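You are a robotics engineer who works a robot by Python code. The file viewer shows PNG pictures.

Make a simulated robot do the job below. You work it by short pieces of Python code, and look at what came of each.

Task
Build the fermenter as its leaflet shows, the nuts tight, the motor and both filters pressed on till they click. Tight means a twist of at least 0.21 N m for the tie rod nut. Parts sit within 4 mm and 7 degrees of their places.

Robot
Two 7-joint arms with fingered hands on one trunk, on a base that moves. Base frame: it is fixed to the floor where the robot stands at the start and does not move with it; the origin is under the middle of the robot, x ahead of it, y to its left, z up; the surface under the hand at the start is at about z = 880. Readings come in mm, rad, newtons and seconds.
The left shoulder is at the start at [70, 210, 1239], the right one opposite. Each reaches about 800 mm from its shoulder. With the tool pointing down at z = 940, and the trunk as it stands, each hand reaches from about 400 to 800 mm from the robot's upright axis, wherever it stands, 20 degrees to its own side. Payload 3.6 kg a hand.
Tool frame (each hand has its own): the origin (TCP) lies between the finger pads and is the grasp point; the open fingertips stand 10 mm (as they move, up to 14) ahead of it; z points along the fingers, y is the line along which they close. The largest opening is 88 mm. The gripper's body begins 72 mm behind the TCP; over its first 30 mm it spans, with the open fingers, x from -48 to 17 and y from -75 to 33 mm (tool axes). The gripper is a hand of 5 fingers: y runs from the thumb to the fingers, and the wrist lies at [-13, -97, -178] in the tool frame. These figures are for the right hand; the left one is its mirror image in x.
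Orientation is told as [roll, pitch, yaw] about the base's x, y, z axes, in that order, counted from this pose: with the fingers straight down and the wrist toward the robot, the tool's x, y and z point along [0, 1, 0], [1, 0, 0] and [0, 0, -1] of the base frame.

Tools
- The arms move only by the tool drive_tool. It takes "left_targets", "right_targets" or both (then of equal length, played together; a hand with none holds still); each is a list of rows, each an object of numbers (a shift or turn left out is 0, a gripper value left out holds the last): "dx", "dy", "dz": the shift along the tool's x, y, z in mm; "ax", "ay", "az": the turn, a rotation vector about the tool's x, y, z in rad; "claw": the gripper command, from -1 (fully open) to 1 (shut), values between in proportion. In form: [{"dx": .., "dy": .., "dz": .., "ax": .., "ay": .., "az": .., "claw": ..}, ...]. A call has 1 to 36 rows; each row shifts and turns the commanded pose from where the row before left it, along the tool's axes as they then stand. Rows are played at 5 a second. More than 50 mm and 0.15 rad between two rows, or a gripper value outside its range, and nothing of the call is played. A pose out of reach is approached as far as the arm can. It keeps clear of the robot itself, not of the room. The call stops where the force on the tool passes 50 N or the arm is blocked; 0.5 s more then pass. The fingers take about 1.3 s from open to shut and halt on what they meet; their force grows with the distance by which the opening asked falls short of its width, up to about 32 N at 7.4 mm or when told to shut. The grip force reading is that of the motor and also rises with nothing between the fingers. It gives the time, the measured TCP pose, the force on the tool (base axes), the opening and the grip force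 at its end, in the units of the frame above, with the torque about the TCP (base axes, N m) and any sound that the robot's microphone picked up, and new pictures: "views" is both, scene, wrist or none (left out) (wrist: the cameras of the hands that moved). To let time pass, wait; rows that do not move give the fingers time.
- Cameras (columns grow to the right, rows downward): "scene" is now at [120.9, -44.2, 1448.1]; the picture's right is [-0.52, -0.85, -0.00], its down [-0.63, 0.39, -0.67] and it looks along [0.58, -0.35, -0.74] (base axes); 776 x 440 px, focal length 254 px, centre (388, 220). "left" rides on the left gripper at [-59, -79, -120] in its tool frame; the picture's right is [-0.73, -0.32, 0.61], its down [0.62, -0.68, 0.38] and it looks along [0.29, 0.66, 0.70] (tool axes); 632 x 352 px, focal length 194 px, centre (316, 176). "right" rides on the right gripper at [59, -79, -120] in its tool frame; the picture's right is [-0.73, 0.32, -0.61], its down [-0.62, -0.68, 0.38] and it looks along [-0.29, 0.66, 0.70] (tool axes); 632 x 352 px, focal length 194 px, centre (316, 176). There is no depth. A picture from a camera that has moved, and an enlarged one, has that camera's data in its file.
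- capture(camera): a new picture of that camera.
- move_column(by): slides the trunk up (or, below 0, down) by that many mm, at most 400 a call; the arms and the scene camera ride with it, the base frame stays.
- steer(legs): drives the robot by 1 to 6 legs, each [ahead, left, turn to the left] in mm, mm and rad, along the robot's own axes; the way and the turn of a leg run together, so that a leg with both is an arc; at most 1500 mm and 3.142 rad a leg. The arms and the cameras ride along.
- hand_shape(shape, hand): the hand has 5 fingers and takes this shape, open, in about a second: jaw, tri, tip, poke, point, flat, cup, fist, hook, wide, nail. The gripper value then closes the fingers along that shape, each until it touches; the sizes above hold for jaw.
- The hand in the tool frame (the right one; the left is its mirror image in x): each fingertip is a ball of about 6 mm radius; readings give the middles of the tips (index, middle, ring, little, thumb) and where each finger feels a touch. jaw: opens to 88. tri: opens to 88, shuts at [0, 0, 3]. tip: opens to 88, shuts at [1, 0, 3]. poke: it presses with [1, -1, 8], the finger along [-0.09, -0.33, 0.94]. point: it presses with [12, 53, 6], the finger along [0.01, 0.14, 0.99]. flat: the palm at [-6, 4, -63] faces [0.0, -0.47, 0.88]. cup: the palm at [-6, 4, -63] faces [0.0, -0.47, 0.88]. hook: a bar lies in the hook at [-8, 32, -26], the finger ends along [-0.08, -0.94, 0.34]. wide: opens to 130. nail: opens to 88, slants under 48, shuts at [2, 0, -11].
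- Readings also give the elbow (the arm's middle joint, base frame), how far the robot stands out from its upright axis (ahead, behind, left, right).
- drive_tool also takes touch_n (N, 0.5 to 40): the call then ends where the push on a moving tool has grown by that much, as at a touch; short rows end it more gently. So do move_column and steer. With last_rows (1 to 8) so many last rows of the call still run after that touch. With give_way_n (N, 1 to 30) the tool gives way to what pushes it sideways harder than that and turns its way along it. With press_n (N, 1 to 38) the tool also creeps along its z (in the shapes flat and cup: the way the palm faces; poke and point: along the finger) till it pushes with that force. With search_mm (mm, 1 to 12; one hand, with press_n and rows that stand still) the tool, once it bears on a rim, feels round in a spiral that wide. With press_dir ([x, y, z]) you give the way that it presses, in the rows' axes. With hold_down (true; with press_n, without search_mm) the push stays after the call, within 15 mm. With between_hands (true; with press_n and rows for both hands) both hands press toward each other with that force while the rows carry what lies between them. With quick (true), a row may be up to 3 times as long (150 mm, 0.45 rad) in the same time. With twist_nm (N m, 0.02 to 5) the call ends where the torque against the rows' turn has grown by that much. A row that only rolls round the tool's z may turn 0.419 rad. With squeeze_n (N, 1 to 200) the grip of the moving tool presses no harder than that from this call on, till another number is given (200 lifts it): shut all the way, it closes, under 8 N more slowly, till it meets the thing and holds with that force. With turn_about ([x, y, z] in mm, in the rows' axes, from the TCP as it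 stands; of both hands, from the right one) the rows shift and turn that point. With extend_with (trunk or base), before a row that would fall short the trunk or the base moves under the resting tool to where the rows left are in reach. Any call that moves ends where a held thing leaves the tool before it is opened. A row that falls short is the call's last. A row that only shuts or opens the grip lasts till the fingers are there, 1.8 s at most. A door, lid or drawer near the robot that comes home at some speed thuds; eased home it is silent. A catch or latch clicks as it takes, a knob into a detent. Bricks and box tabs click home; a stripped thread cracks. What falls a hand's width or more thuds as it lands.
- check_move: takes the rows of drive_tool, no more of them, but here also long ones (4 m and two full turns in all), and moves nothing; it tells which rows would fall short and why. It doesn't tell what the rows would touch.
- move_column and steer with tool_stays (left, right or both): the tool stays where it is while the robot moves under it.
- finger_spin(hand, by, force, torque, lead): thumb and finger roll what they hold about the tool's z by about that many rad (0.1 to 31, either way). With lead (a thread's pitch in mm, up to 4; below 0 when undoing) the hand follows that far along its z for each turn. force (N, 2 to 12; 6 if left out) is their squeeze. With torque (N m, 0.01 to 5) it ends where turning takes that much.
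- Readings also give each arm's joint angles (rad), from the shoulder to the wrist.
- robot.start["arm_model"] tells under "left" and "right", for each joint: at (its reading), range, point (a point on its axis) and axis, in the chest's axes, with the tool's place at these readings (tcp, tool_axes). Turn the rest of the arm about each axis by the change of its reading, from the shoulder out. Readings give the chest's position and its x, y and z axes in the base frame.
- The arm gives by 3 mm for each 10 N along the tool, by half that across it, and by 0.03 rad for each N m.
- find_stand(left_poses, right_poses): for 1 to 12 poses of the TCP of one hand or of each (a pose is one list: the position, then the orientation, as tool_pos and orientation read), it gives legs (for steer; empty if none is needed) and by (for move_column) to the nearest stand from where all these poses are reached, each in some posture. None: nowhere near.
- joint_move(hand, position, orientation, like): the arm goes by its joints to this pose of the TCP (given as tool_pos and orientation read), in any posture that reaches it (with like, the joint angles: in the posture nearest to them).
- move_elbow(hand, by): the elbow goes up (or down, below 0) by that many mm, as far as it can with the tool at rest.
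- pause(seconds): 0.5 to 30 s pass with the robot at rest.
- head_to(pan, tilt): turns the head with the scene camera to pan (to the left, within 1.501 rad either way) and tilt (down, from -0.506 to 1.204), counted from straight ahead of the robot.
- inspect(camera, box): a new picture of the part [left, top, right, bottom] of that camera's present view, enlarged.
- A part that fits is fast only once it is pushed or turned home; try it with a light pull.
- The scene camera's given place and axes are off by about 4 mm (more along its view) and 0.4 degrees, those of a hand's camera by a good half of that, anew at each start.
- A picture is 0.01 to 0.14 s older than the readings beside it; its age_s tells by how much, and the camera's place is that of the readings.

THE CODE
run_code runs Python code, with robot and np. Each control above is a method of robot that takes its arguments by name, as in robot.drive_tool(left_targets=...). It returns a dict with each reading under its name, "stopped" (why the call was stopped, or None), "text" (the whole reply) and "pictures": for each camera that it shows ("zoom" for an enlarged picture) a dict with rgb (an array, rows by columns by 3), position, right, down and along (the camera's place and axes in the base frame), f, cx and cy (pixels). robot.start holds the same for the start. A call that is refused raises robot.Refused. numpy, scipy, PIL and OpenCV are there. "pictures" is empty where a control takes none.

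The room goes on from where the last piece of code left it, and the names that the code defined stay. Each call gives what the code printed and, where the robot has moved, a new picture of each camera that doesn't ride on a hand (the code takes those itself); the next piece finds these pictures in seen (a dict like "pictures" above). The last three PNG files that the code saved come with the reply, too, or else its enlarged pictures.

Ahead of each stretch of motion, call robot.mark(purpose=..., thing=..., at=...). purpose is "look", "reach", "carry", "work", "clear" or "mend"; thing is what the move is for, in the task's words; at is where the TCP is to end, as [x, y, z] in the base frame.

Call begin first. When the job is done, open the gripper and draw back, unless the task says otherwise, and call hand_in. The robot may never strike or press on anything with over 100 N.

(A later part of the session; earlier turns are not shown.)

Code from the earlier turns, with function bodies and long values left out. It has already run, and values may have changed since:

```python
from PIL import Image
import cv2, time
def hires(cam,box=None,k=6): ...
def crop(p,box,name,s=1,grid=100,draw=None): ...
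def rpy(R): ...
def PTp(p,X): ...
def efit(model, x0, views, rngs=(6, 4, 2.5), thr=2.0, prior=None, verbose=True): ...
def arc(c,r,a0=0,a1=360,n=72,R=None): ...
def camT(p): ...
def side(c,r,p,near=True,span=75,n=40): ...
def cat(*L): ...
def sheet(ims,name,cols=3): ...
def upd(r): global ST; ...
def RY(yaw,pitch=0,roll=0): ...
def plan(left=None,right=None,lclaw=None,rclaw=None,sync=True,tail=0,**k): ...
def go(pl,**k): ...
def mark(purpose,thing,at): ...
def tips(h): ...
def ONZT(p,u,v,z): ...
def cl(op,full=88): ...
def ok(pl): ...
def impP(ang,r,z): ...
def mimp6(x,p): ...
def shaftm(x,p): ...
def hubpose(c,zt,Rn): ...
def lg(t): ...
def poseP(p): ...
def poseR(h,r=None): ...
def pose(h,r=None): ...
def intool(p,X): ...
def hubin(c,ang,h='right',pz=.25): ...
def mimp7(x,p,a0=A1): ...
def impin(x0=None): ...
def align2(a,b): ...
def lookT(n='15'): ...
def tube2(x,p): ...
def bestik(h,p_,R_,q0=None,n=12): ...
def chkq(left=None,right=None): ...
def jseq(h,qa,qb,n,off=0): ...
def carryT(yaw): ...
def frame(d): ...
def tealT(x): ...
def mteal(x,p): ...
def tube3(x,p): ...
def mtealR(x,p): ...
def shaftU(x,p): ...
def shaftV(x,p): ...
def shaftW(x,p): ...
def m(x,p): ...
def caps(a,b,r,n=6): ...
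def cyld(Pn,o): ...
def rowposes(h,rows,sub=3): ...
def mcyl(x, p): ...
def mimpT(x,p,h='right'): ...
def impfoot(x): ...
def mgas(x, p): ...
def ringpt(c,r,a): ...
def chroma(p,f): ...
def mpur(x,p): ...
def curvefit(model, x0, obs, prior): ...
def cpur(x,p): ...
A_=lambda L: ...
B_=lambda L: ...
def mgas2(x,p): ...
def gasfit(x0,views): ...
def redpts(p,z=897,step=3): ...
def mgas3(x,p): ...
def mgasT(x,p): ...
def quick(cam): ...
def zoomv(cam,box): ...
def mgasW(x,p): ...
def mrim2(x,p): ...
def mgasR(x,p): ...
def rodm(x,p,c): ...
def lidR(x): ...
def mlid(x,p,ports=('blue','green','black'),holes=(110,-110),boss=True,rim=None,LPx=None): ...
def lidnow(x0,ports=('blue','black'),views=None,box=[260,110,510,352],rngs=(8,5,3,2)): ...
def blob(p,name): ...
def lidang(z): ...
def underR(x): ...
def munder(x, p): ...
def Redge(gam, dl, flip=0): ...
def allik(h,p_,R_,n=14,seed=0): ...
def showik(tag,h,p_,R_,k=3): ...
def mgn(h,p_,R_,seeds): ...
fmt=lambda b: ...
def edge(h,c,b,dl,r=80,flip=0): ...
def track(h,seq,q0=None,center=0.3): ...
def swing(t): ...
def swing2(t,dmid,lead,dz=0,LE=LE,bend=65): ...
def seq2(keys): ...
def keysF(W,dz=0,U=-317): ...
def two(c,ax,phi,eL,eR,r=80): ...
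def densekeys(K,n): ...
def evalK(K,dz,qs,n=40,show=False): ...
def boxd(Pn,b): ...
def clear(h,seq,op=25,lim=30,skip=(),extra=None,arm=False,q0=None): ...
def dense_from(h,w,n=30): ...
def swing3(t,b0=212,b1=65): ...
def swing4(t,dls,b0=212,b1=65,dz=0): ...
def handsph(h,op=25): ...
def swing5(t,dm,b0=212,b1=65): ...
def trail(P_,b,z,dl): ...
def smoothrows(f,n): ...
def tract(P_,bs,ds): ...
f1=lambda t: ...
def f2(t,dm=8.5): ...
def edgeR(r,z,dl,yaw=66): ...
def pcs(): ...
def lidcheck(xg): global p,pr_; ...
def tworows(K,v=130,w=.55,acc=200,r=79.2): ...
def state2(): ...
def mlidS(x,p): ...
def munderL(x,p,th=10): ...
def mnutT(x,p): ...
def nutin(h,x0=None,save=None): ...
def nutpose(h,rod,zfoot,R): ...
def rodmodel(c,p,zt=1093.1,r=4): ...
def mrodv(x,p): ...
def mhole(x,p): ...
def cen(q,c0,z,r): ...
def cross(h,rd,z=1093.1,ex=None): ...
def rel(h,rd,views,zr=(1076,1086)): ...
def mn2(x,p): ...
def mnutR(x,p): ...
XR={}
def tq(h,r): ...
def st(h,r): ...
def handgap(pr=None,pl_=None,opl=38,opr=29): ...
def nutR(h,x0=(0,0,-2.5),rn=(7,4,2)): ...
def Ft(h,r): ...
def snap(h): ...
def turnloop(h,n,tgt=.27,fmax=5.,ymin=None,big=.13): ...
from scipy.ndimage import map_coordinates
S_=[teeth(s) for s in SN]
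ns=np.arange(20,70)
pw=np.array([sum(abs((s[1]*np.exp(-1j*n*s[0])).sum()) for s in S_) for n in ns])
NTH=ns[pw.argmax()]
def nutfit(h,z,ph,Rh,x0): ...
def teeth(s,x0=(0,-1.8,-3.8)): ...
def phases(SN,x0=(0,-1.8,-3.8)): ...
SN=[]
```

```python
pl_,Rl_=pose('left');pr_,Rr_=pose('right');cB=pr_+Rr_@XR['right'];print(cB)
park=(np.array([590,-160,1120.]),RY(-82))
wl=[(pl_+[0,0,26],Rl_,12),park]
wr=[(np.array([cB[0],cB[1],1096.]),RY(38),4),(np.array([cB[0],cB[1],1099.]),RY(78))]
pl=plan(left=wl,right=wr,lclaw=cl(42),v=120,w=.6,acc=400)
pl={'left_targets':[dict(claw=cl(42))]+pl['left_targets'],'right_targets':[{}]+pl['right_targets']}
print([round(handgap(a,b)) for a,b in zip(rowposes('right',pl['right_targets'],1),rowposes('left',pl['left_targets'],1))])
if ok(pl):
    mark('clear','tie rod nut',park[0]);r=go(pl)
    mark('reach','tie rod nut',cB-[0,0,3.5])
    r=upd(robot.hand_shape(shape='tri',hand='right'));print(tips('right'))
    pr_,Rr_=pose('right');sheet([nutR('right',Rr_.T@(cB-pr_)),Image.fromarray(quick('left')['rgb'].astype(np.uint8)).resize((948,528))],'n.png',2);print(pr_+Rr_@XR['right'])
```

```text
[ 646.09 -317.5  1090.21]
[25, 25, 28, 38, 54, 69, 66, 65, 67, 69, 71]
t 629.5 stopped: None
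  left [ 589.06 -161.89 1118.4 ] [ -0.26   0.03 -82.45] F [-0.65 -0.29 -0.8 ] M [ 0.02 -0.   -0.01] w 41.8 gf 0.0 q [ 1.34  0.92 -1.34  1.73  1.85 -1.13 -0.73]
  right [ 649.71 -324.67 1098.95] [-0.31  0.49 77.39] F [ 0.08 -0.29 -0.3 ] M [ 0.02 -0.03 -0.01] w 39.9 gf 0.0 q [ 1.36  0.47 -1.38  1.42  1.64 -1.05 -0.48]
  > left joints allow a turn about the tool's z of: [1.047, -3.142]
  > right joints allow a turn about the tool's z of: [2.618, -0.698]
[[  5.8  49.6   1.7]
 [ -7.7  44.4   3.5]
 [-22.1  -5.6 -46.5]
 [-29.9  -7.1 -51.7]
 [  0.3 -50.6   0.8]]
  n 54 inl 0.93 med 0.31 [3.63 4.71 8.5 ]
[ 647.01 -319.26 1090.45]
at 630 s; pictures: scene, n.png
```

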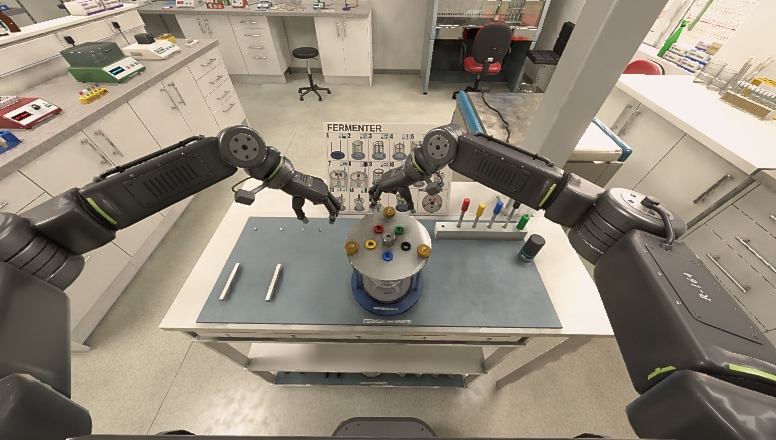

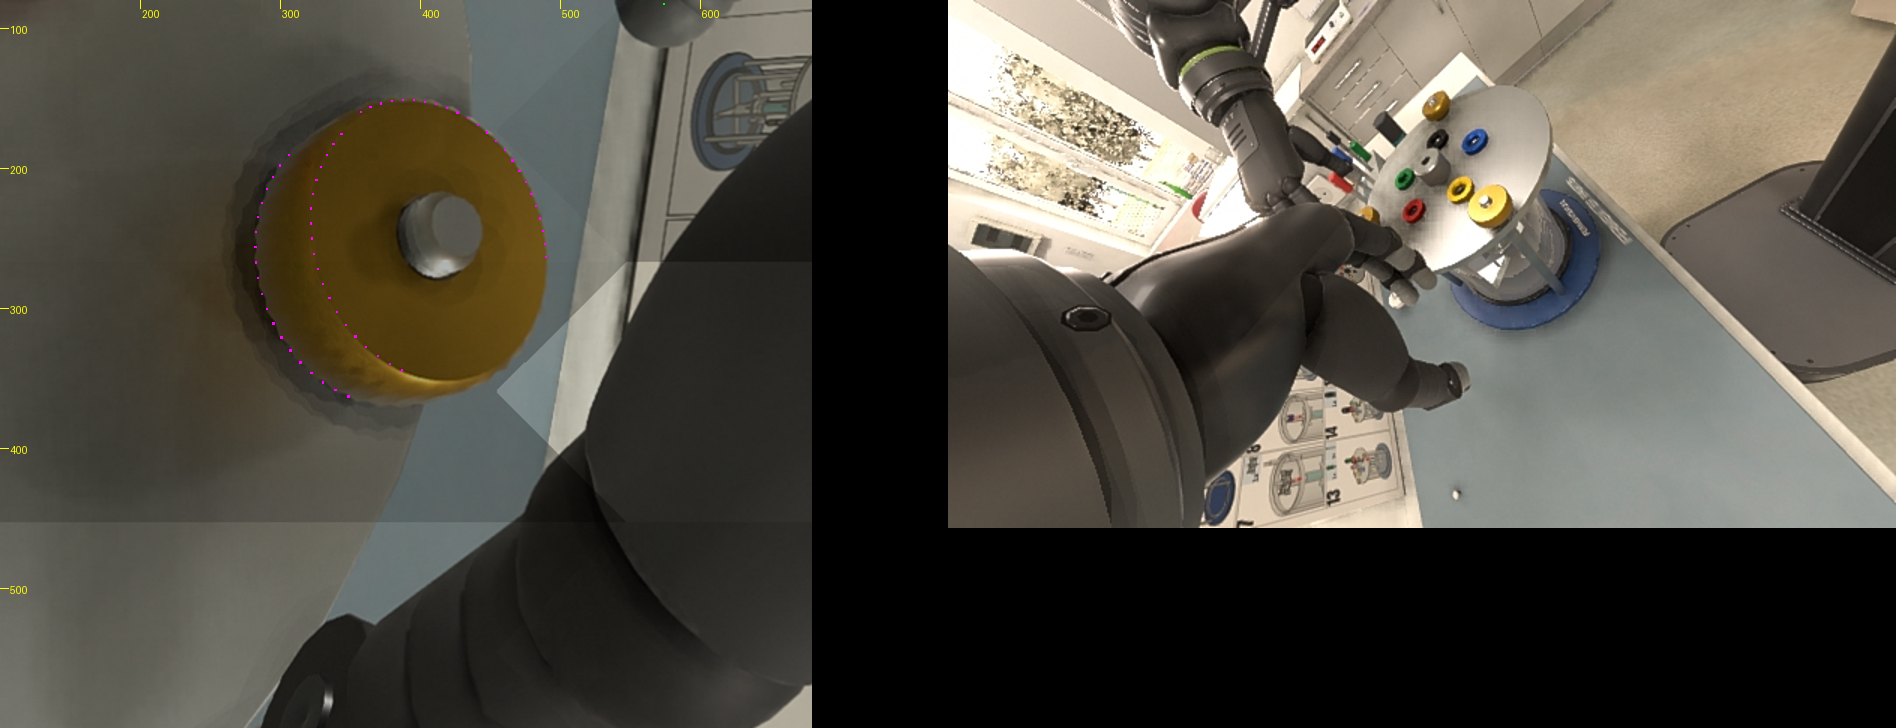

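```python
x=XR['right'];d=x-np.array([-.6,-1.0,-3.0])
rows=[dict(dx=d[0]*.5,dy=d[1]*.5,dz=.5,claw=cl(62)),dict(dx=d[0]*.5,dy=d[1]*.5,dz=1,claw=cl(46))]+[dict(dz=(d[2]-1.5)/4)]*4
r=upd(robot.drive_tool(right_targets=rows,touch_n=3));st('right',r)
sheet([nutR('right',(-.6,-1,-3))],'n.png',2)
```

```text
tq -0.010 F [-0.2 -0.1 -0.4] w 45.8 gf 0.1 yaw 77.3 [[6.5, 28.5, 3.6], [-6.4, 29.1, 2.9], [-21.4, -5.9, -46.1], [-0.3, -28.9, 2.2]] None
  n 43 inl 0.98 med 0.26 [-0.72 -1.14 -3.34]
at 632 s; pictures: scene, n.png
```

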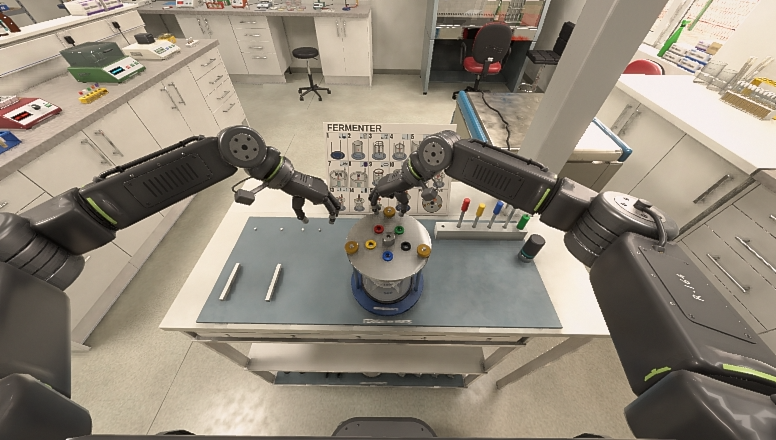

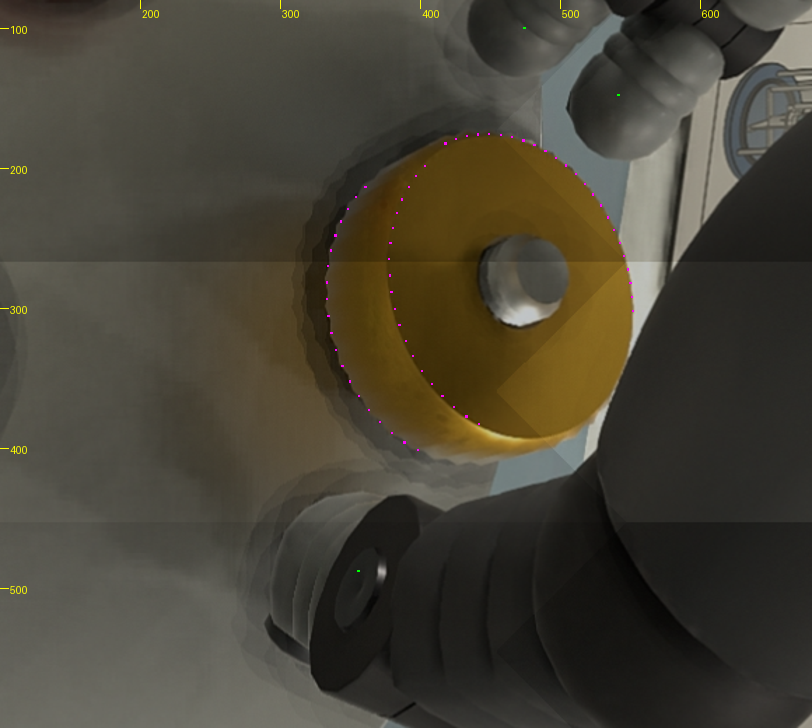

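```python
SN=[]
mark('work','tie rod nut',pose('right')[0])
r=upd(robot.drive_tool(right_targets=[dict(dx=-.4,claw=1),{}],squeeze_n=20));st('right',r);snap('right');print(r.get('right_touch'))
print(turnloop('right',12,ymin=18,fmax=5.5))
phases(SN,(-.3,-1,-3.3))
```

```text
tq 0.030 F [ 1.3 -0.5 -0.2] w 22.4 gf 17.9 yaw 77.3 [[7.9, 17.5, 3.4], [-8.0, 18.1, 3.3], [-21.0, -6.0, -49.0], [0.5, -18.6, 1.5]] None
[[6.9, 13.3, 3.3], [-6.9, 14.3, 3.4], None, None, [0.4, -14.0, 2.2]]
  tq -0.050 F [ 1.6 -0.5  0.2] w 21.2 gf 20.0 yaw 70.3 [[8.8, 15.6, 3.3], [-8.6, 17.2, 3.0], [-21.1, -5.9, -53.6], [-1.6, -17.2, 1.5]] None
  tq -0.150 F [ 2.3 -2.3 -0.2] w 20.8 gf 20.1 yaw 62.9 [[8.1, 15.1, 3.3], [-8.6, 17.2, 3.0], [-21.1, -4.1, -54.0], [-3.4, -16.5, 2.2]] None
  tq -0.240 F [ 4.1 -0.5 -0. ] w 21.1 gf 20.4 yaw 58.3 [[7.8, 16.4, 3.5], [-8.6, 17.2, 3.0], [-21.1, -4.1, -54.0], [-3.4, -16.5, 2.2]] None
  tq -0.330 F [ 3.1 -3.   0.1] w 21.2 gf 20.3 yaw 55.8 [[7.8, 16.4, 3.5], [-8.6, 17.2, 3.0], [-21.1, -4.1, -54.0], [-3.4, -16.5, 2.2]] None
tight
yaw 77.3 tq 0.03 nut phase 2.30 amp 483 [-0.73 -0.36 -3.49]
yaw 70.3 tq -0.05 nut phase 2.16 amp 485 [-0.5  -0.36 -3.44]
yaw 62.9 tq -0.15 nut phase 1.97 amp 432 [-0.88 -0.39 -3.43]
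yaw 58.3 tq -0.24 nut phase 2.00 amp 429 [-1.26 -0.46 -3.25]
yaw 55.8 tq -0.33 nut phase 2.11 amp 437 [-1.06 -0.4  -3.24]
at 637 s; pictures: scene, n.png
```

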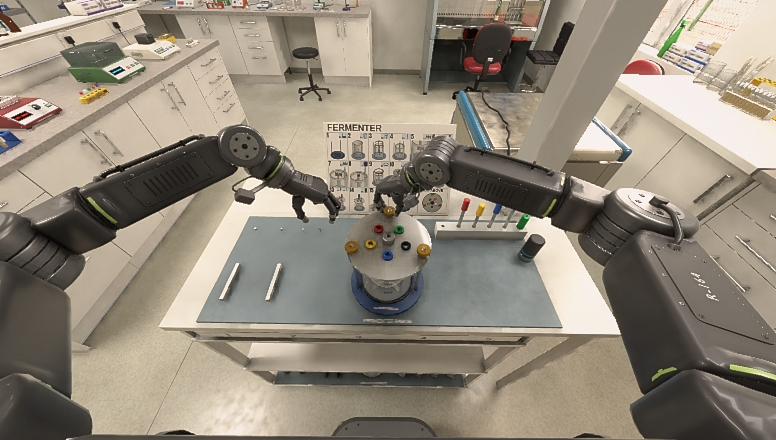

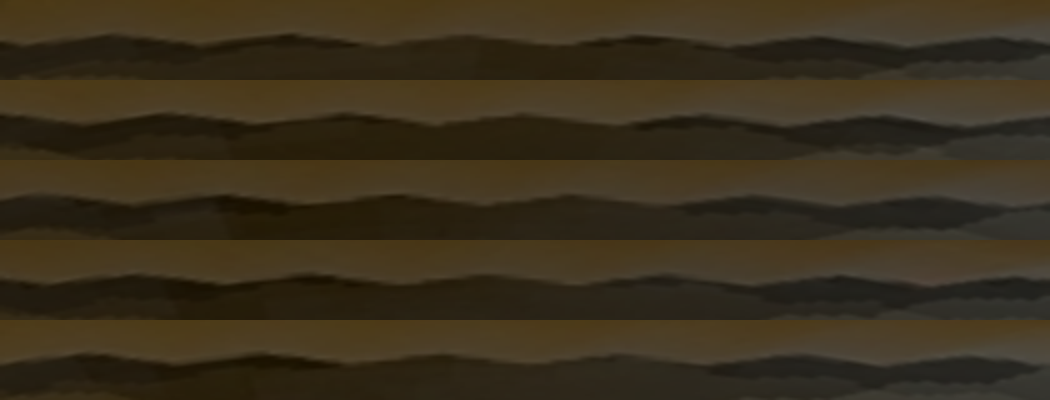

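```python
for i in range(2):
    r=upd(robot.pause(seconds=.5));st('right',r)
q=hires('left',[270,45,410,165]);crop(q,[0,0,840,720],'n.png',2)
qs=hires('scene',[325,180,455,320])
def lidnow(qs):
    o={}
    for k in ('blue','yellow','red','green'):
        b=blob(qs,k);o[k]=ONZT(qs,*b,1077.)[:2]
    return o
print(lidnow(qs))
```

```text
tq -0.160 F [ 6.8 -0.3  0.1] w 21.3 gf 20.1 yaw 55.8 [[7.1, 14.6, 2.8], [-8.6, 17.2, 3.0], [-21.1, -4.1, -54.0], [7.1, -15.8, 1.7]] None
  tq -0.010 F [ 2.8 12.3 -1.3] w 13.4 gf 19.9 yaw 55.5 [[5.9, 13.1, 2.9], [-7.4, 11.7, 1.9], [-21.1, -4.1, -54.0], [9.6, 8.5, -7.2]] None
{'blue': array([ 438.98, -258.52]), 'yellow': array([ 552.64, -270.36]), 'red': array([ 598.98, -287.12]), 'green': array([ 596.71, -341.57])}
at 638 s; pictures: scene, n.png
```

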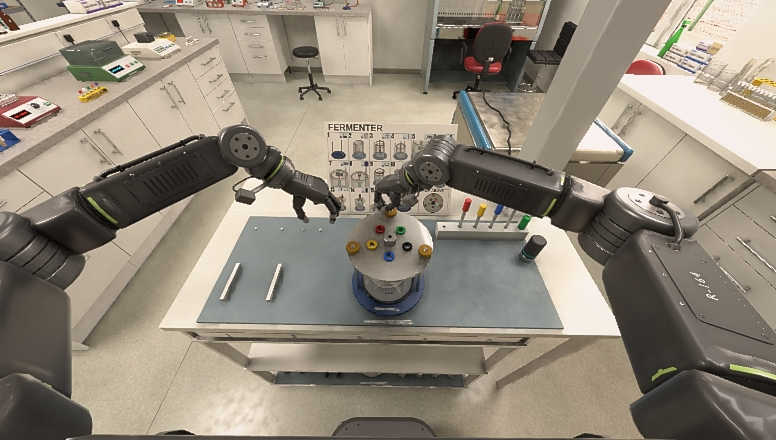

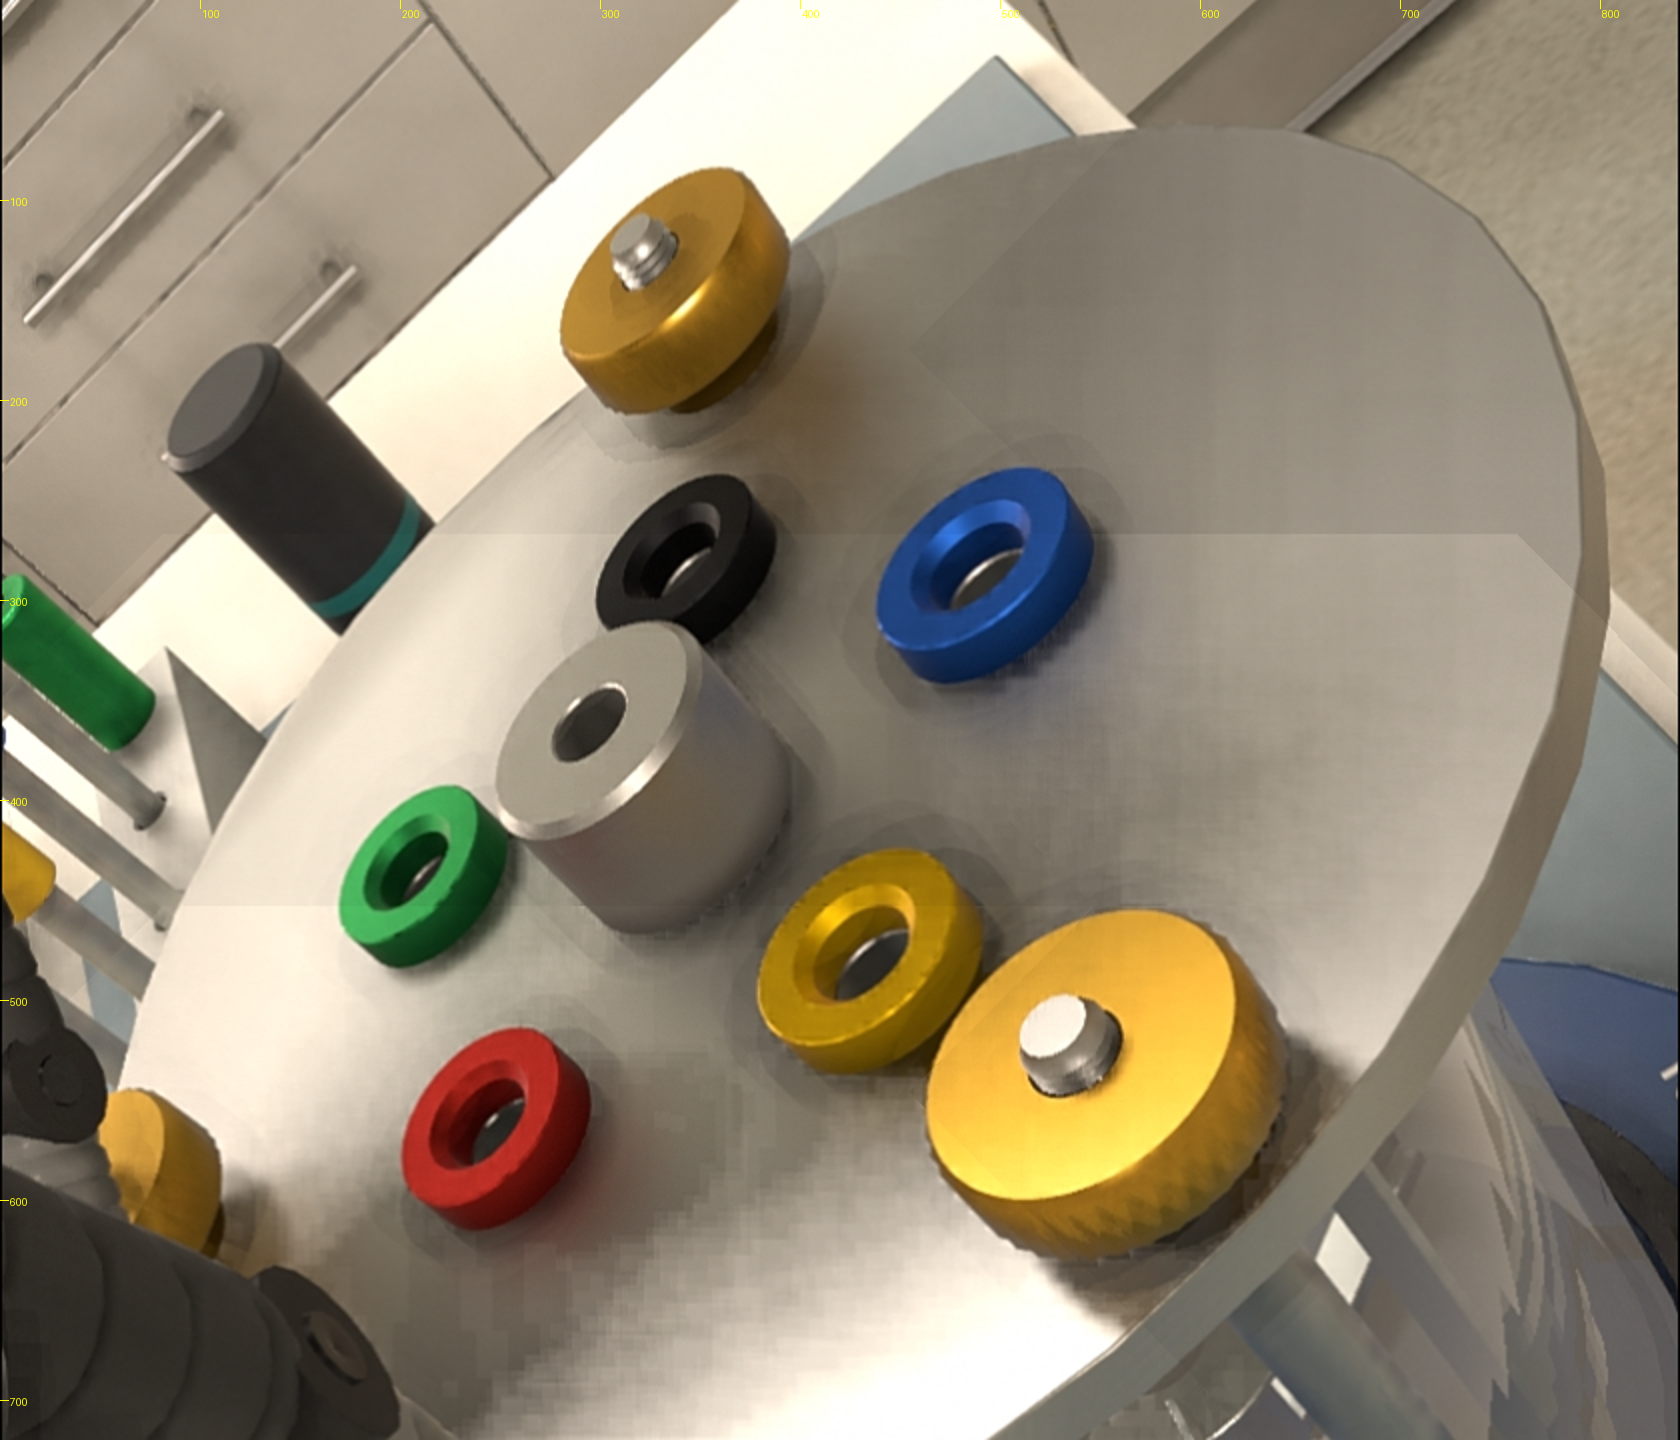

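```python
p0,R0=pose('right')
mark('mend','tie rod nut',p0+[0,0,26])
rows=[dict(dy=2.),dict(dy=2.,dz=-1),dict(dz=-5),dict(dz=-7),dict(dz=-7,claw=cl(42)),dict(dz=-5),dict(dz=-1),{}]
r=upd(robot.drive_tool(right_targets=rows,squeeze_n=3));st('right',r)
qs2=hires('scene',[325,180,455,320]);pr_,Rr_=pose('right')
sheet([nutR('right',Rr_.T@(cB-pr_)),crop(qs2,[0,50,780,840],None,1)],'n.png',2);print(pr_+Rr_@XR['right'])
```

```text
tq 0.040 F [ 0.7 -0.7 -0.6] w 42.3 gf 0.0 yaw 55.3 [[6.9, 27.9, 2.6], [-7.3, 26.9, 2.7], [-21.0, -5.9, -46.9], [-0.1, -27.8, 2.1]] None
  n 48 inl 0.98 med 0.16 [-1.76 -3.49 25.57]
[ 648.73 -317.73 1088.67]
at 640 s; pictures: scene, n.png
```

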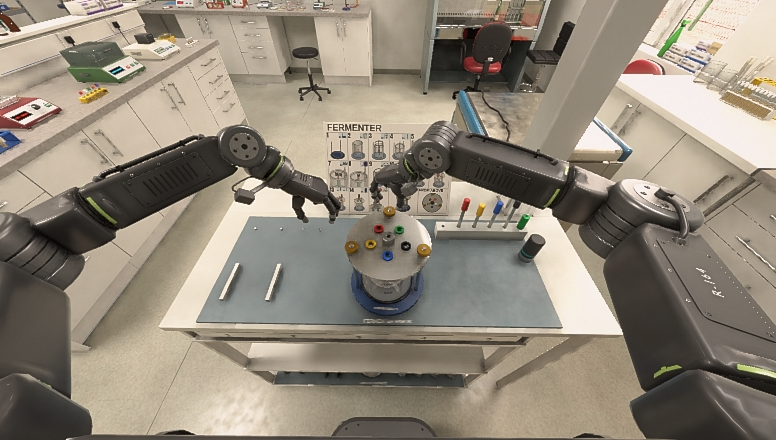

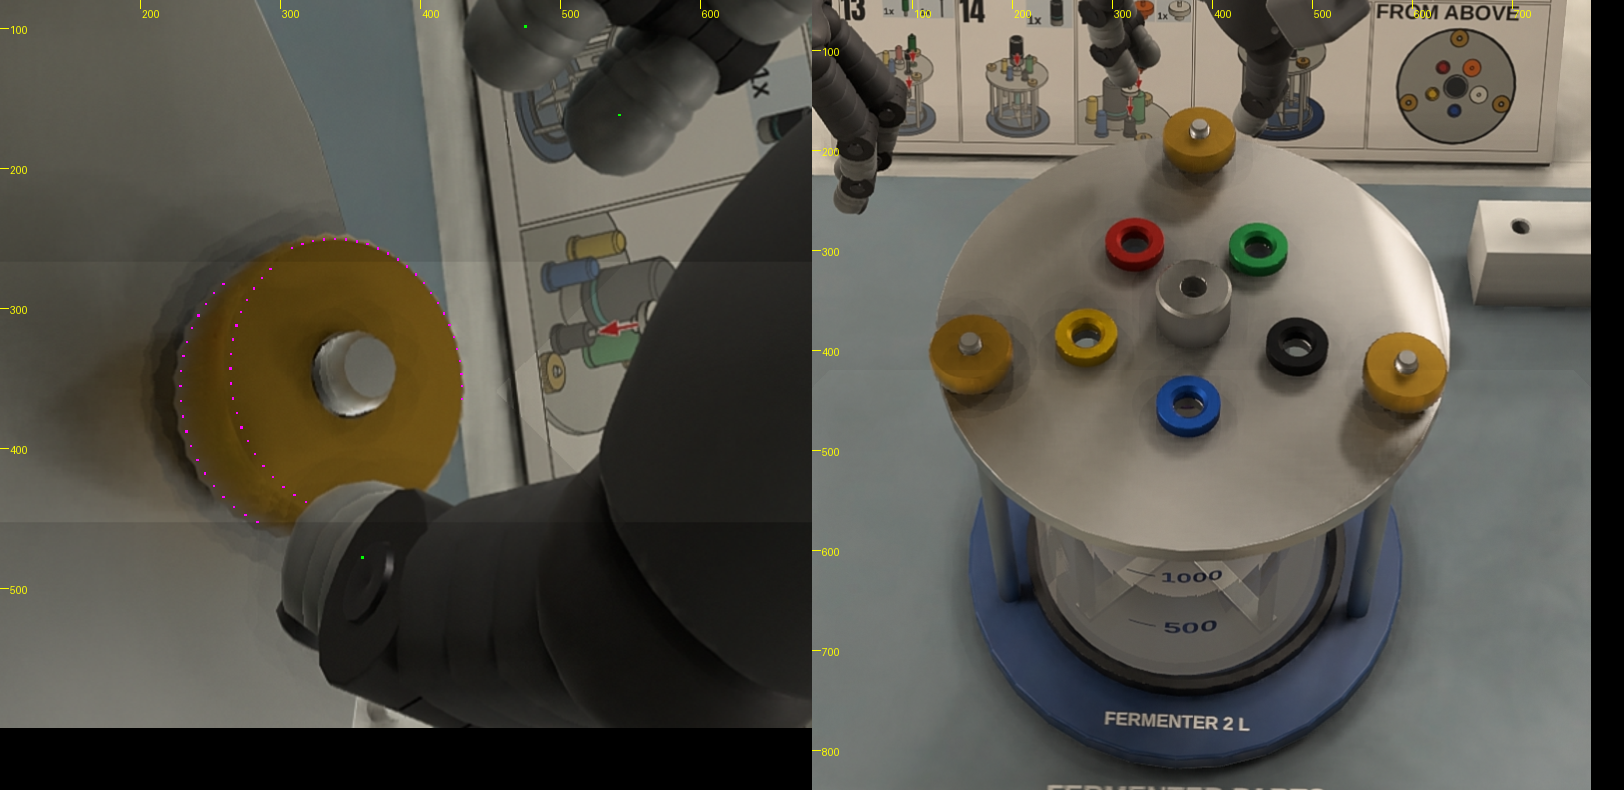

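```python
q=hires('right',[232,170,362,290]);s=('right',q,pose('right'),0.)
phases([s],XR['right'])
b=blob
def nutS(qs,c0,z=1089.3):
    def mo(x,p): c=np.array([x[0],x[1],z]);return cat(side(c-[0,0,.6],14.2,p,False,85,24),side(c-[0,0,9.3],14.5,p,True,50,16))
    return efit(mo,c0,[qs],rngs=(8,4,2),prior=[3,3],thr=1)
print('A',nutS(qs2,[537,-236.5]),'B',nutS(qs2,[647,-317.5]));cC=nutS(qs2,[534.5,-393]);print('C',cC)
p0,R0=pose('right');g=(np.array([cC[0],cC[1],1099.]),RY(78))
pl=plan(right=[(np.array([580,-365,1122.]),RY(68),30),(g[0]+[4,4,14],RY(77),8),g],v=140,w=.6,acc=400)
print(ok(pl));clear('right',pl,42,12,arm=True)
mark('reach','tie rod nut',g[0]-[0,0,11]);r=go(pl);pr_,Rr_=pose('right')
sheet([nutR('right',Rr_.T@(np.array([*cC,1090.5])-pr_))],'m.png',2);print(pr_+Rr_@XR['right'])
```

```text
yaw 55.3 tq 0.00 nut phase 1.79 amp 399 [-0.37 -5.34 22.49]
  n 40 inl 1.00 med 0.28 [ 537.76 -236.16]
  n 40 inl 0.97 med 0.22 [ 647.1  -317.62]
A [ 537.76 -236.16] B [ 647.1  -317.62]
  n 38 inl 0.95 med 0.29 [ 533.   -392.69]
C [ 533.   -392.69]
True
right clear {'rodC': (11.1, 13, [0.0, -27.0, 2.0]), 'lid': (8.5, 16, [-8.0, 27.0, 3.0]), 'nutC': (2.7, 16, [0.0, -27.0, 2.0])} of 17 ik err 0 margin 0.46
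t 642.2 stopped: None
  right [ 531.83 -393.72 1100.46] [-0.03 -0.16 77.91] F [-0.73 -0.73 -1.4 ] M [ 0.    0.   -0.01] w 42.7 gf 0.1 q [ 1.32  0.88 -1.41  2.02  1.57 -0.97 -0.28]
  > right joints allow a turn about the tool's z of: [3.316, -1.745]
  n 36 inl 0.97 med 0.42 [-0.71  2.07 10.59]
[ 532.97 -391.82 1089.88]
at 642 s; pictures: scene, n.png, m.png
```

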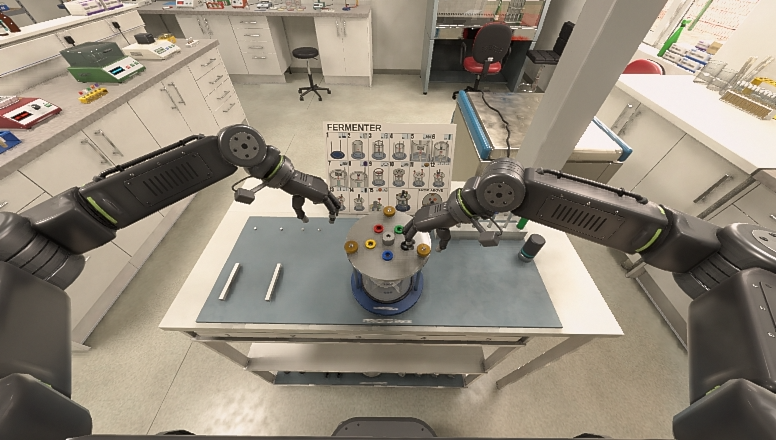

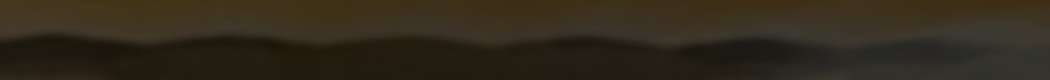

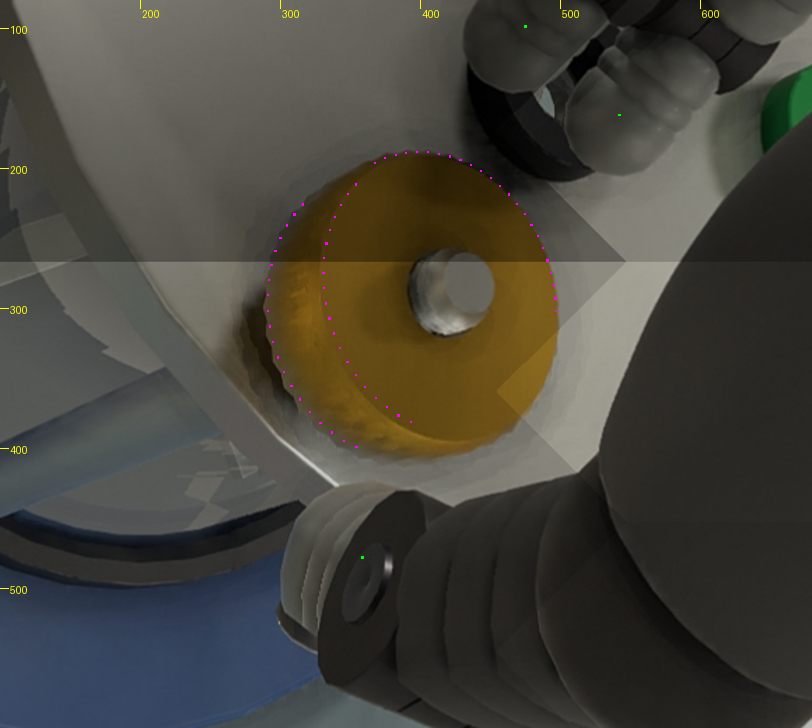

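```python
x=np.array([-.4,1.5,10.]);d=x-np.array([-.5,-.7,-3.0])
rows=[dict(dx=d[0]*.5,dy=d[1]*.5,dz=1,claw=cl(37)),dict(dx=d[0]*.5,dy=d[1]*.5,dz=2)]+[dict(dz=(d[2]-3)/4)]*4
r=upd(robot.drive_tool(right_targets=rows,touch_n=3,squeeze_n=20));st('right',r)
sheet([nutR('right',(-.6,-1,-3))],'n.png',2)
```

```text
tq 0.020 F [ 0.4 -0.5 -0.6] w 37.3 gf 0.0 yaw 78.0 [[7.7, 23.5, 3.1], [-7.7, 23.6, 2.7], [-21.2, -5.8, -47.1], [0.0, -25.2, 2.9]] None
  n 37 inl 0.92 med 0.21 [-0.41 -1.04 -3.49]
at 644 s; pictures: scene, n.png
```

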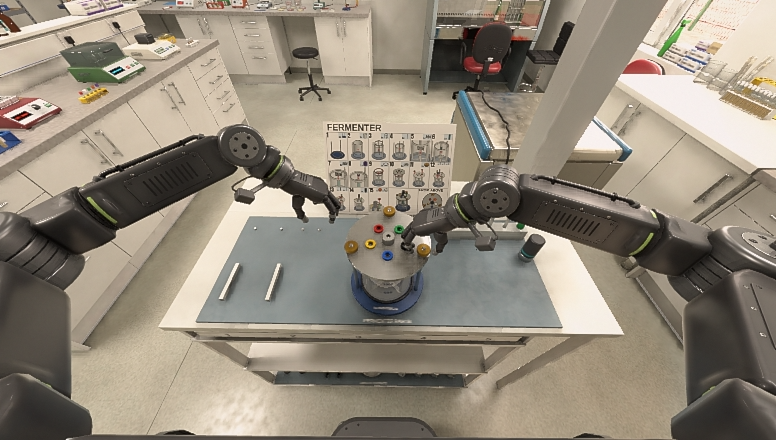

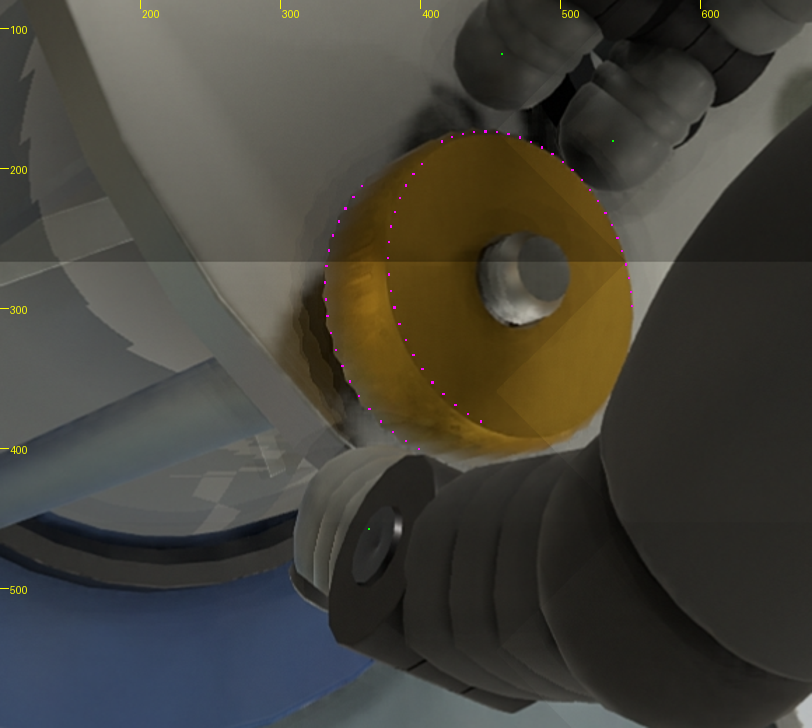

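```python
SN=[]
mark('work','tie rod nut',pose('right')[0])
r=upd(robot.drive_tool(right_targets=[dict(dx=-.3,claw=1),{}],squeeze_n=20));st('right',r);snap('right')
res=turnloop('right',13,ymin=10,fmax=5.5);print(res)
mark('clear','tie rod nut',pose('right')[0])
r=upd(robot.drive_tool(right_targets=[dict(claw=cl(37))]));st('right',r);snap('right')
phases(SN,(-.3,-1,-3.3))
```

```text
tq 0.030 F [-0.   1.   0.2] w 22.2 gf 14.0 yaw 78.0 [[8.0, 15.6, 2.2], [-7.7, 14.9, 2.8], [-20.5, -5.2, -49.5], [0.6, -20.3, 2.0]] None
  tq -0.060 F [ 1.5  2.  -0.3] w 19.9 gf 19.8 yaw 70.5 [[7.4, 14.0, 3.4], [-7.7, 15.6, 3.5], [-20.9, -5.3, -54.0], [-1.6, -20.2, 2.1]] None
  tq -0.130 F [ 0.4  0.  -1.2] w 18.7 gf 19.7 yaw 62.9 [[7.4, 14.0, 3.4], [-7.7, 15.6, 3.5], [-20.9, -4.0, -54.0], [-2.6, -19.1, 2.3]] None
  tq -0.210 F [2.7 1.4 0.4] w 18.8 gf 19.4 yaw 58.9 [[9.5, 14.2, 2.8], [-7.7, 15.6, 3.5], [-20.9, -4.0, -54.0], [-1.6, -18.7, 2.3]] None
  tq -0.230 F [ 1.7 -0.4 -0.3] w 18.8 gf 20.2 yaw 56.2 [[8.2, 14.6, 3.3], [-7.7, 15.6, 3.5], [-20.9, -4.0, -54.0], [-1.5, -19.8, 2.6]] None
  tq -0.020 F [8.  9.4 0.7] w 16.2 gf 20.5 yaw 53.0 [[6.0, 8.0, 1.1], [-7.9, 11.1, 2.1], [-20.9, -4.0, -54.0], [13.0, 3.8, -5.9]] None
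side
  tq 0.039 F [ 0.8 -1.2 -3.9] w 37.4 gf 0.1 yaw 52.9 [[7.3, 22.6, 2.6], [-7.5, 24.9, 2.2], [-20.5, -6.5, -46.4], [-0.4, -25.9, 2.3]] None
yaw 78.0 tq 0.03 nut phase 9.56 amp 363 [-0.1  -2.13 -4.86]
yaw 70.5 tq -0.06 nut phase 8.31 amp 191 [-1.32 -2.43 -4.89]
yaw 62.9 tq -0.13 nut phase 0.31 amp 149 [-0.81 -2.01 -4.94]
yaw 58.9 tq -0.21 nut phase 9.75 amp 184 [-0.87 -1.49 -4.53]
yaw 56.2 tq -0.23 nut phase 9.14 amp 304 [-1.45 -1.9  -4.45]
yaw 53.0 tq -0.02 nut phase 0.39 amp 51 [-0.76 -1.12 -2.96]
yaw 52.9 tq 0.04 nut phase 0.72 amp 183 [-3.02 -3.41 -3.8 ]
at 651 s; pictures: scene, n.png
```

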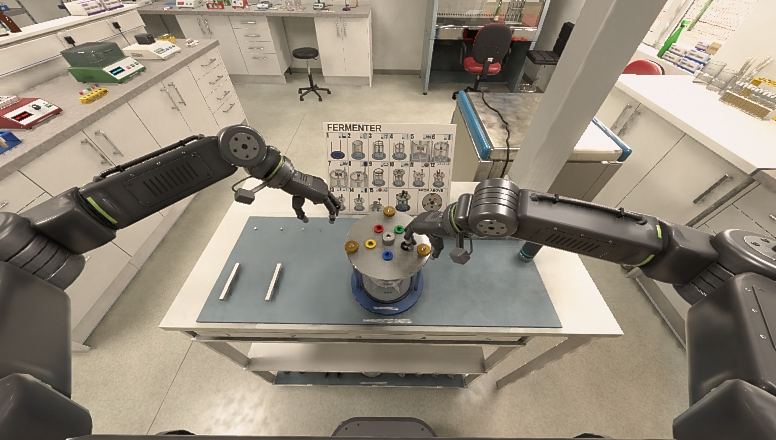

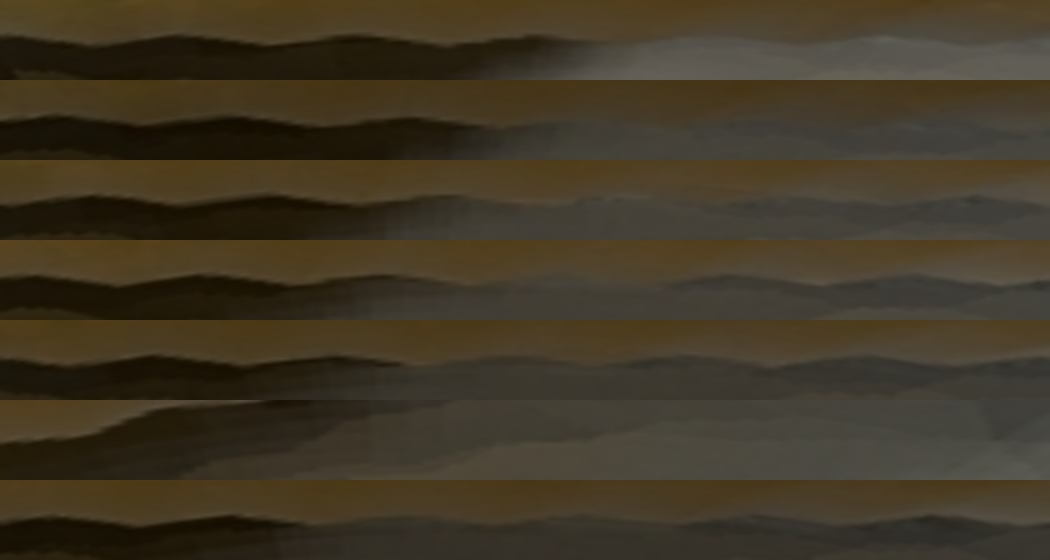

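```python
im=nutR('right',(-3,-3,-3.8));p0,R0=pose('right');cC3=p0+R0@XR['right'];print(cC3,p0)
# the arm springs back to its commanded pose once it moves, so only lift and turn here
mark('mend','tie rod nut',p0)
rows=[dict(dz=-3,claw=cl(39)),dict(dz=-2,az=-.08),dict(az=-.12),dict(az=-.12),dict(az=-.06)]
r=upd(robot.drive_tool(right_targets=rows));st('right',r)
qs2=hires('scene',[325,180,455,320])
sheet([im,nutR('right',(-.6,-1,1)),crop(qs2,[0,50,780,840],None,1)],'n.png',2)
```

```text
n 45 inl 0.96 med 0.36 [-3.03 -3.24 -3.64]
[ 533.4  -393.44 1089.7 ] [ 532.94 -389.   1086.09]
  tq 0.020 F [-0.5  0.   1.4] w 39.6 gf 0.0 yaw 74.5 [[6.9, 25.4, 2.3], [-7.3, 25.9, 2.9], [-20.5, -6.5, -46.4], [-0.4, -25.9, 2.3]] None
  n 45 inl 0.98 med 0.26 [-1.39 -0.36  2.79]
at 653 s; pictures: scene, n.png
```

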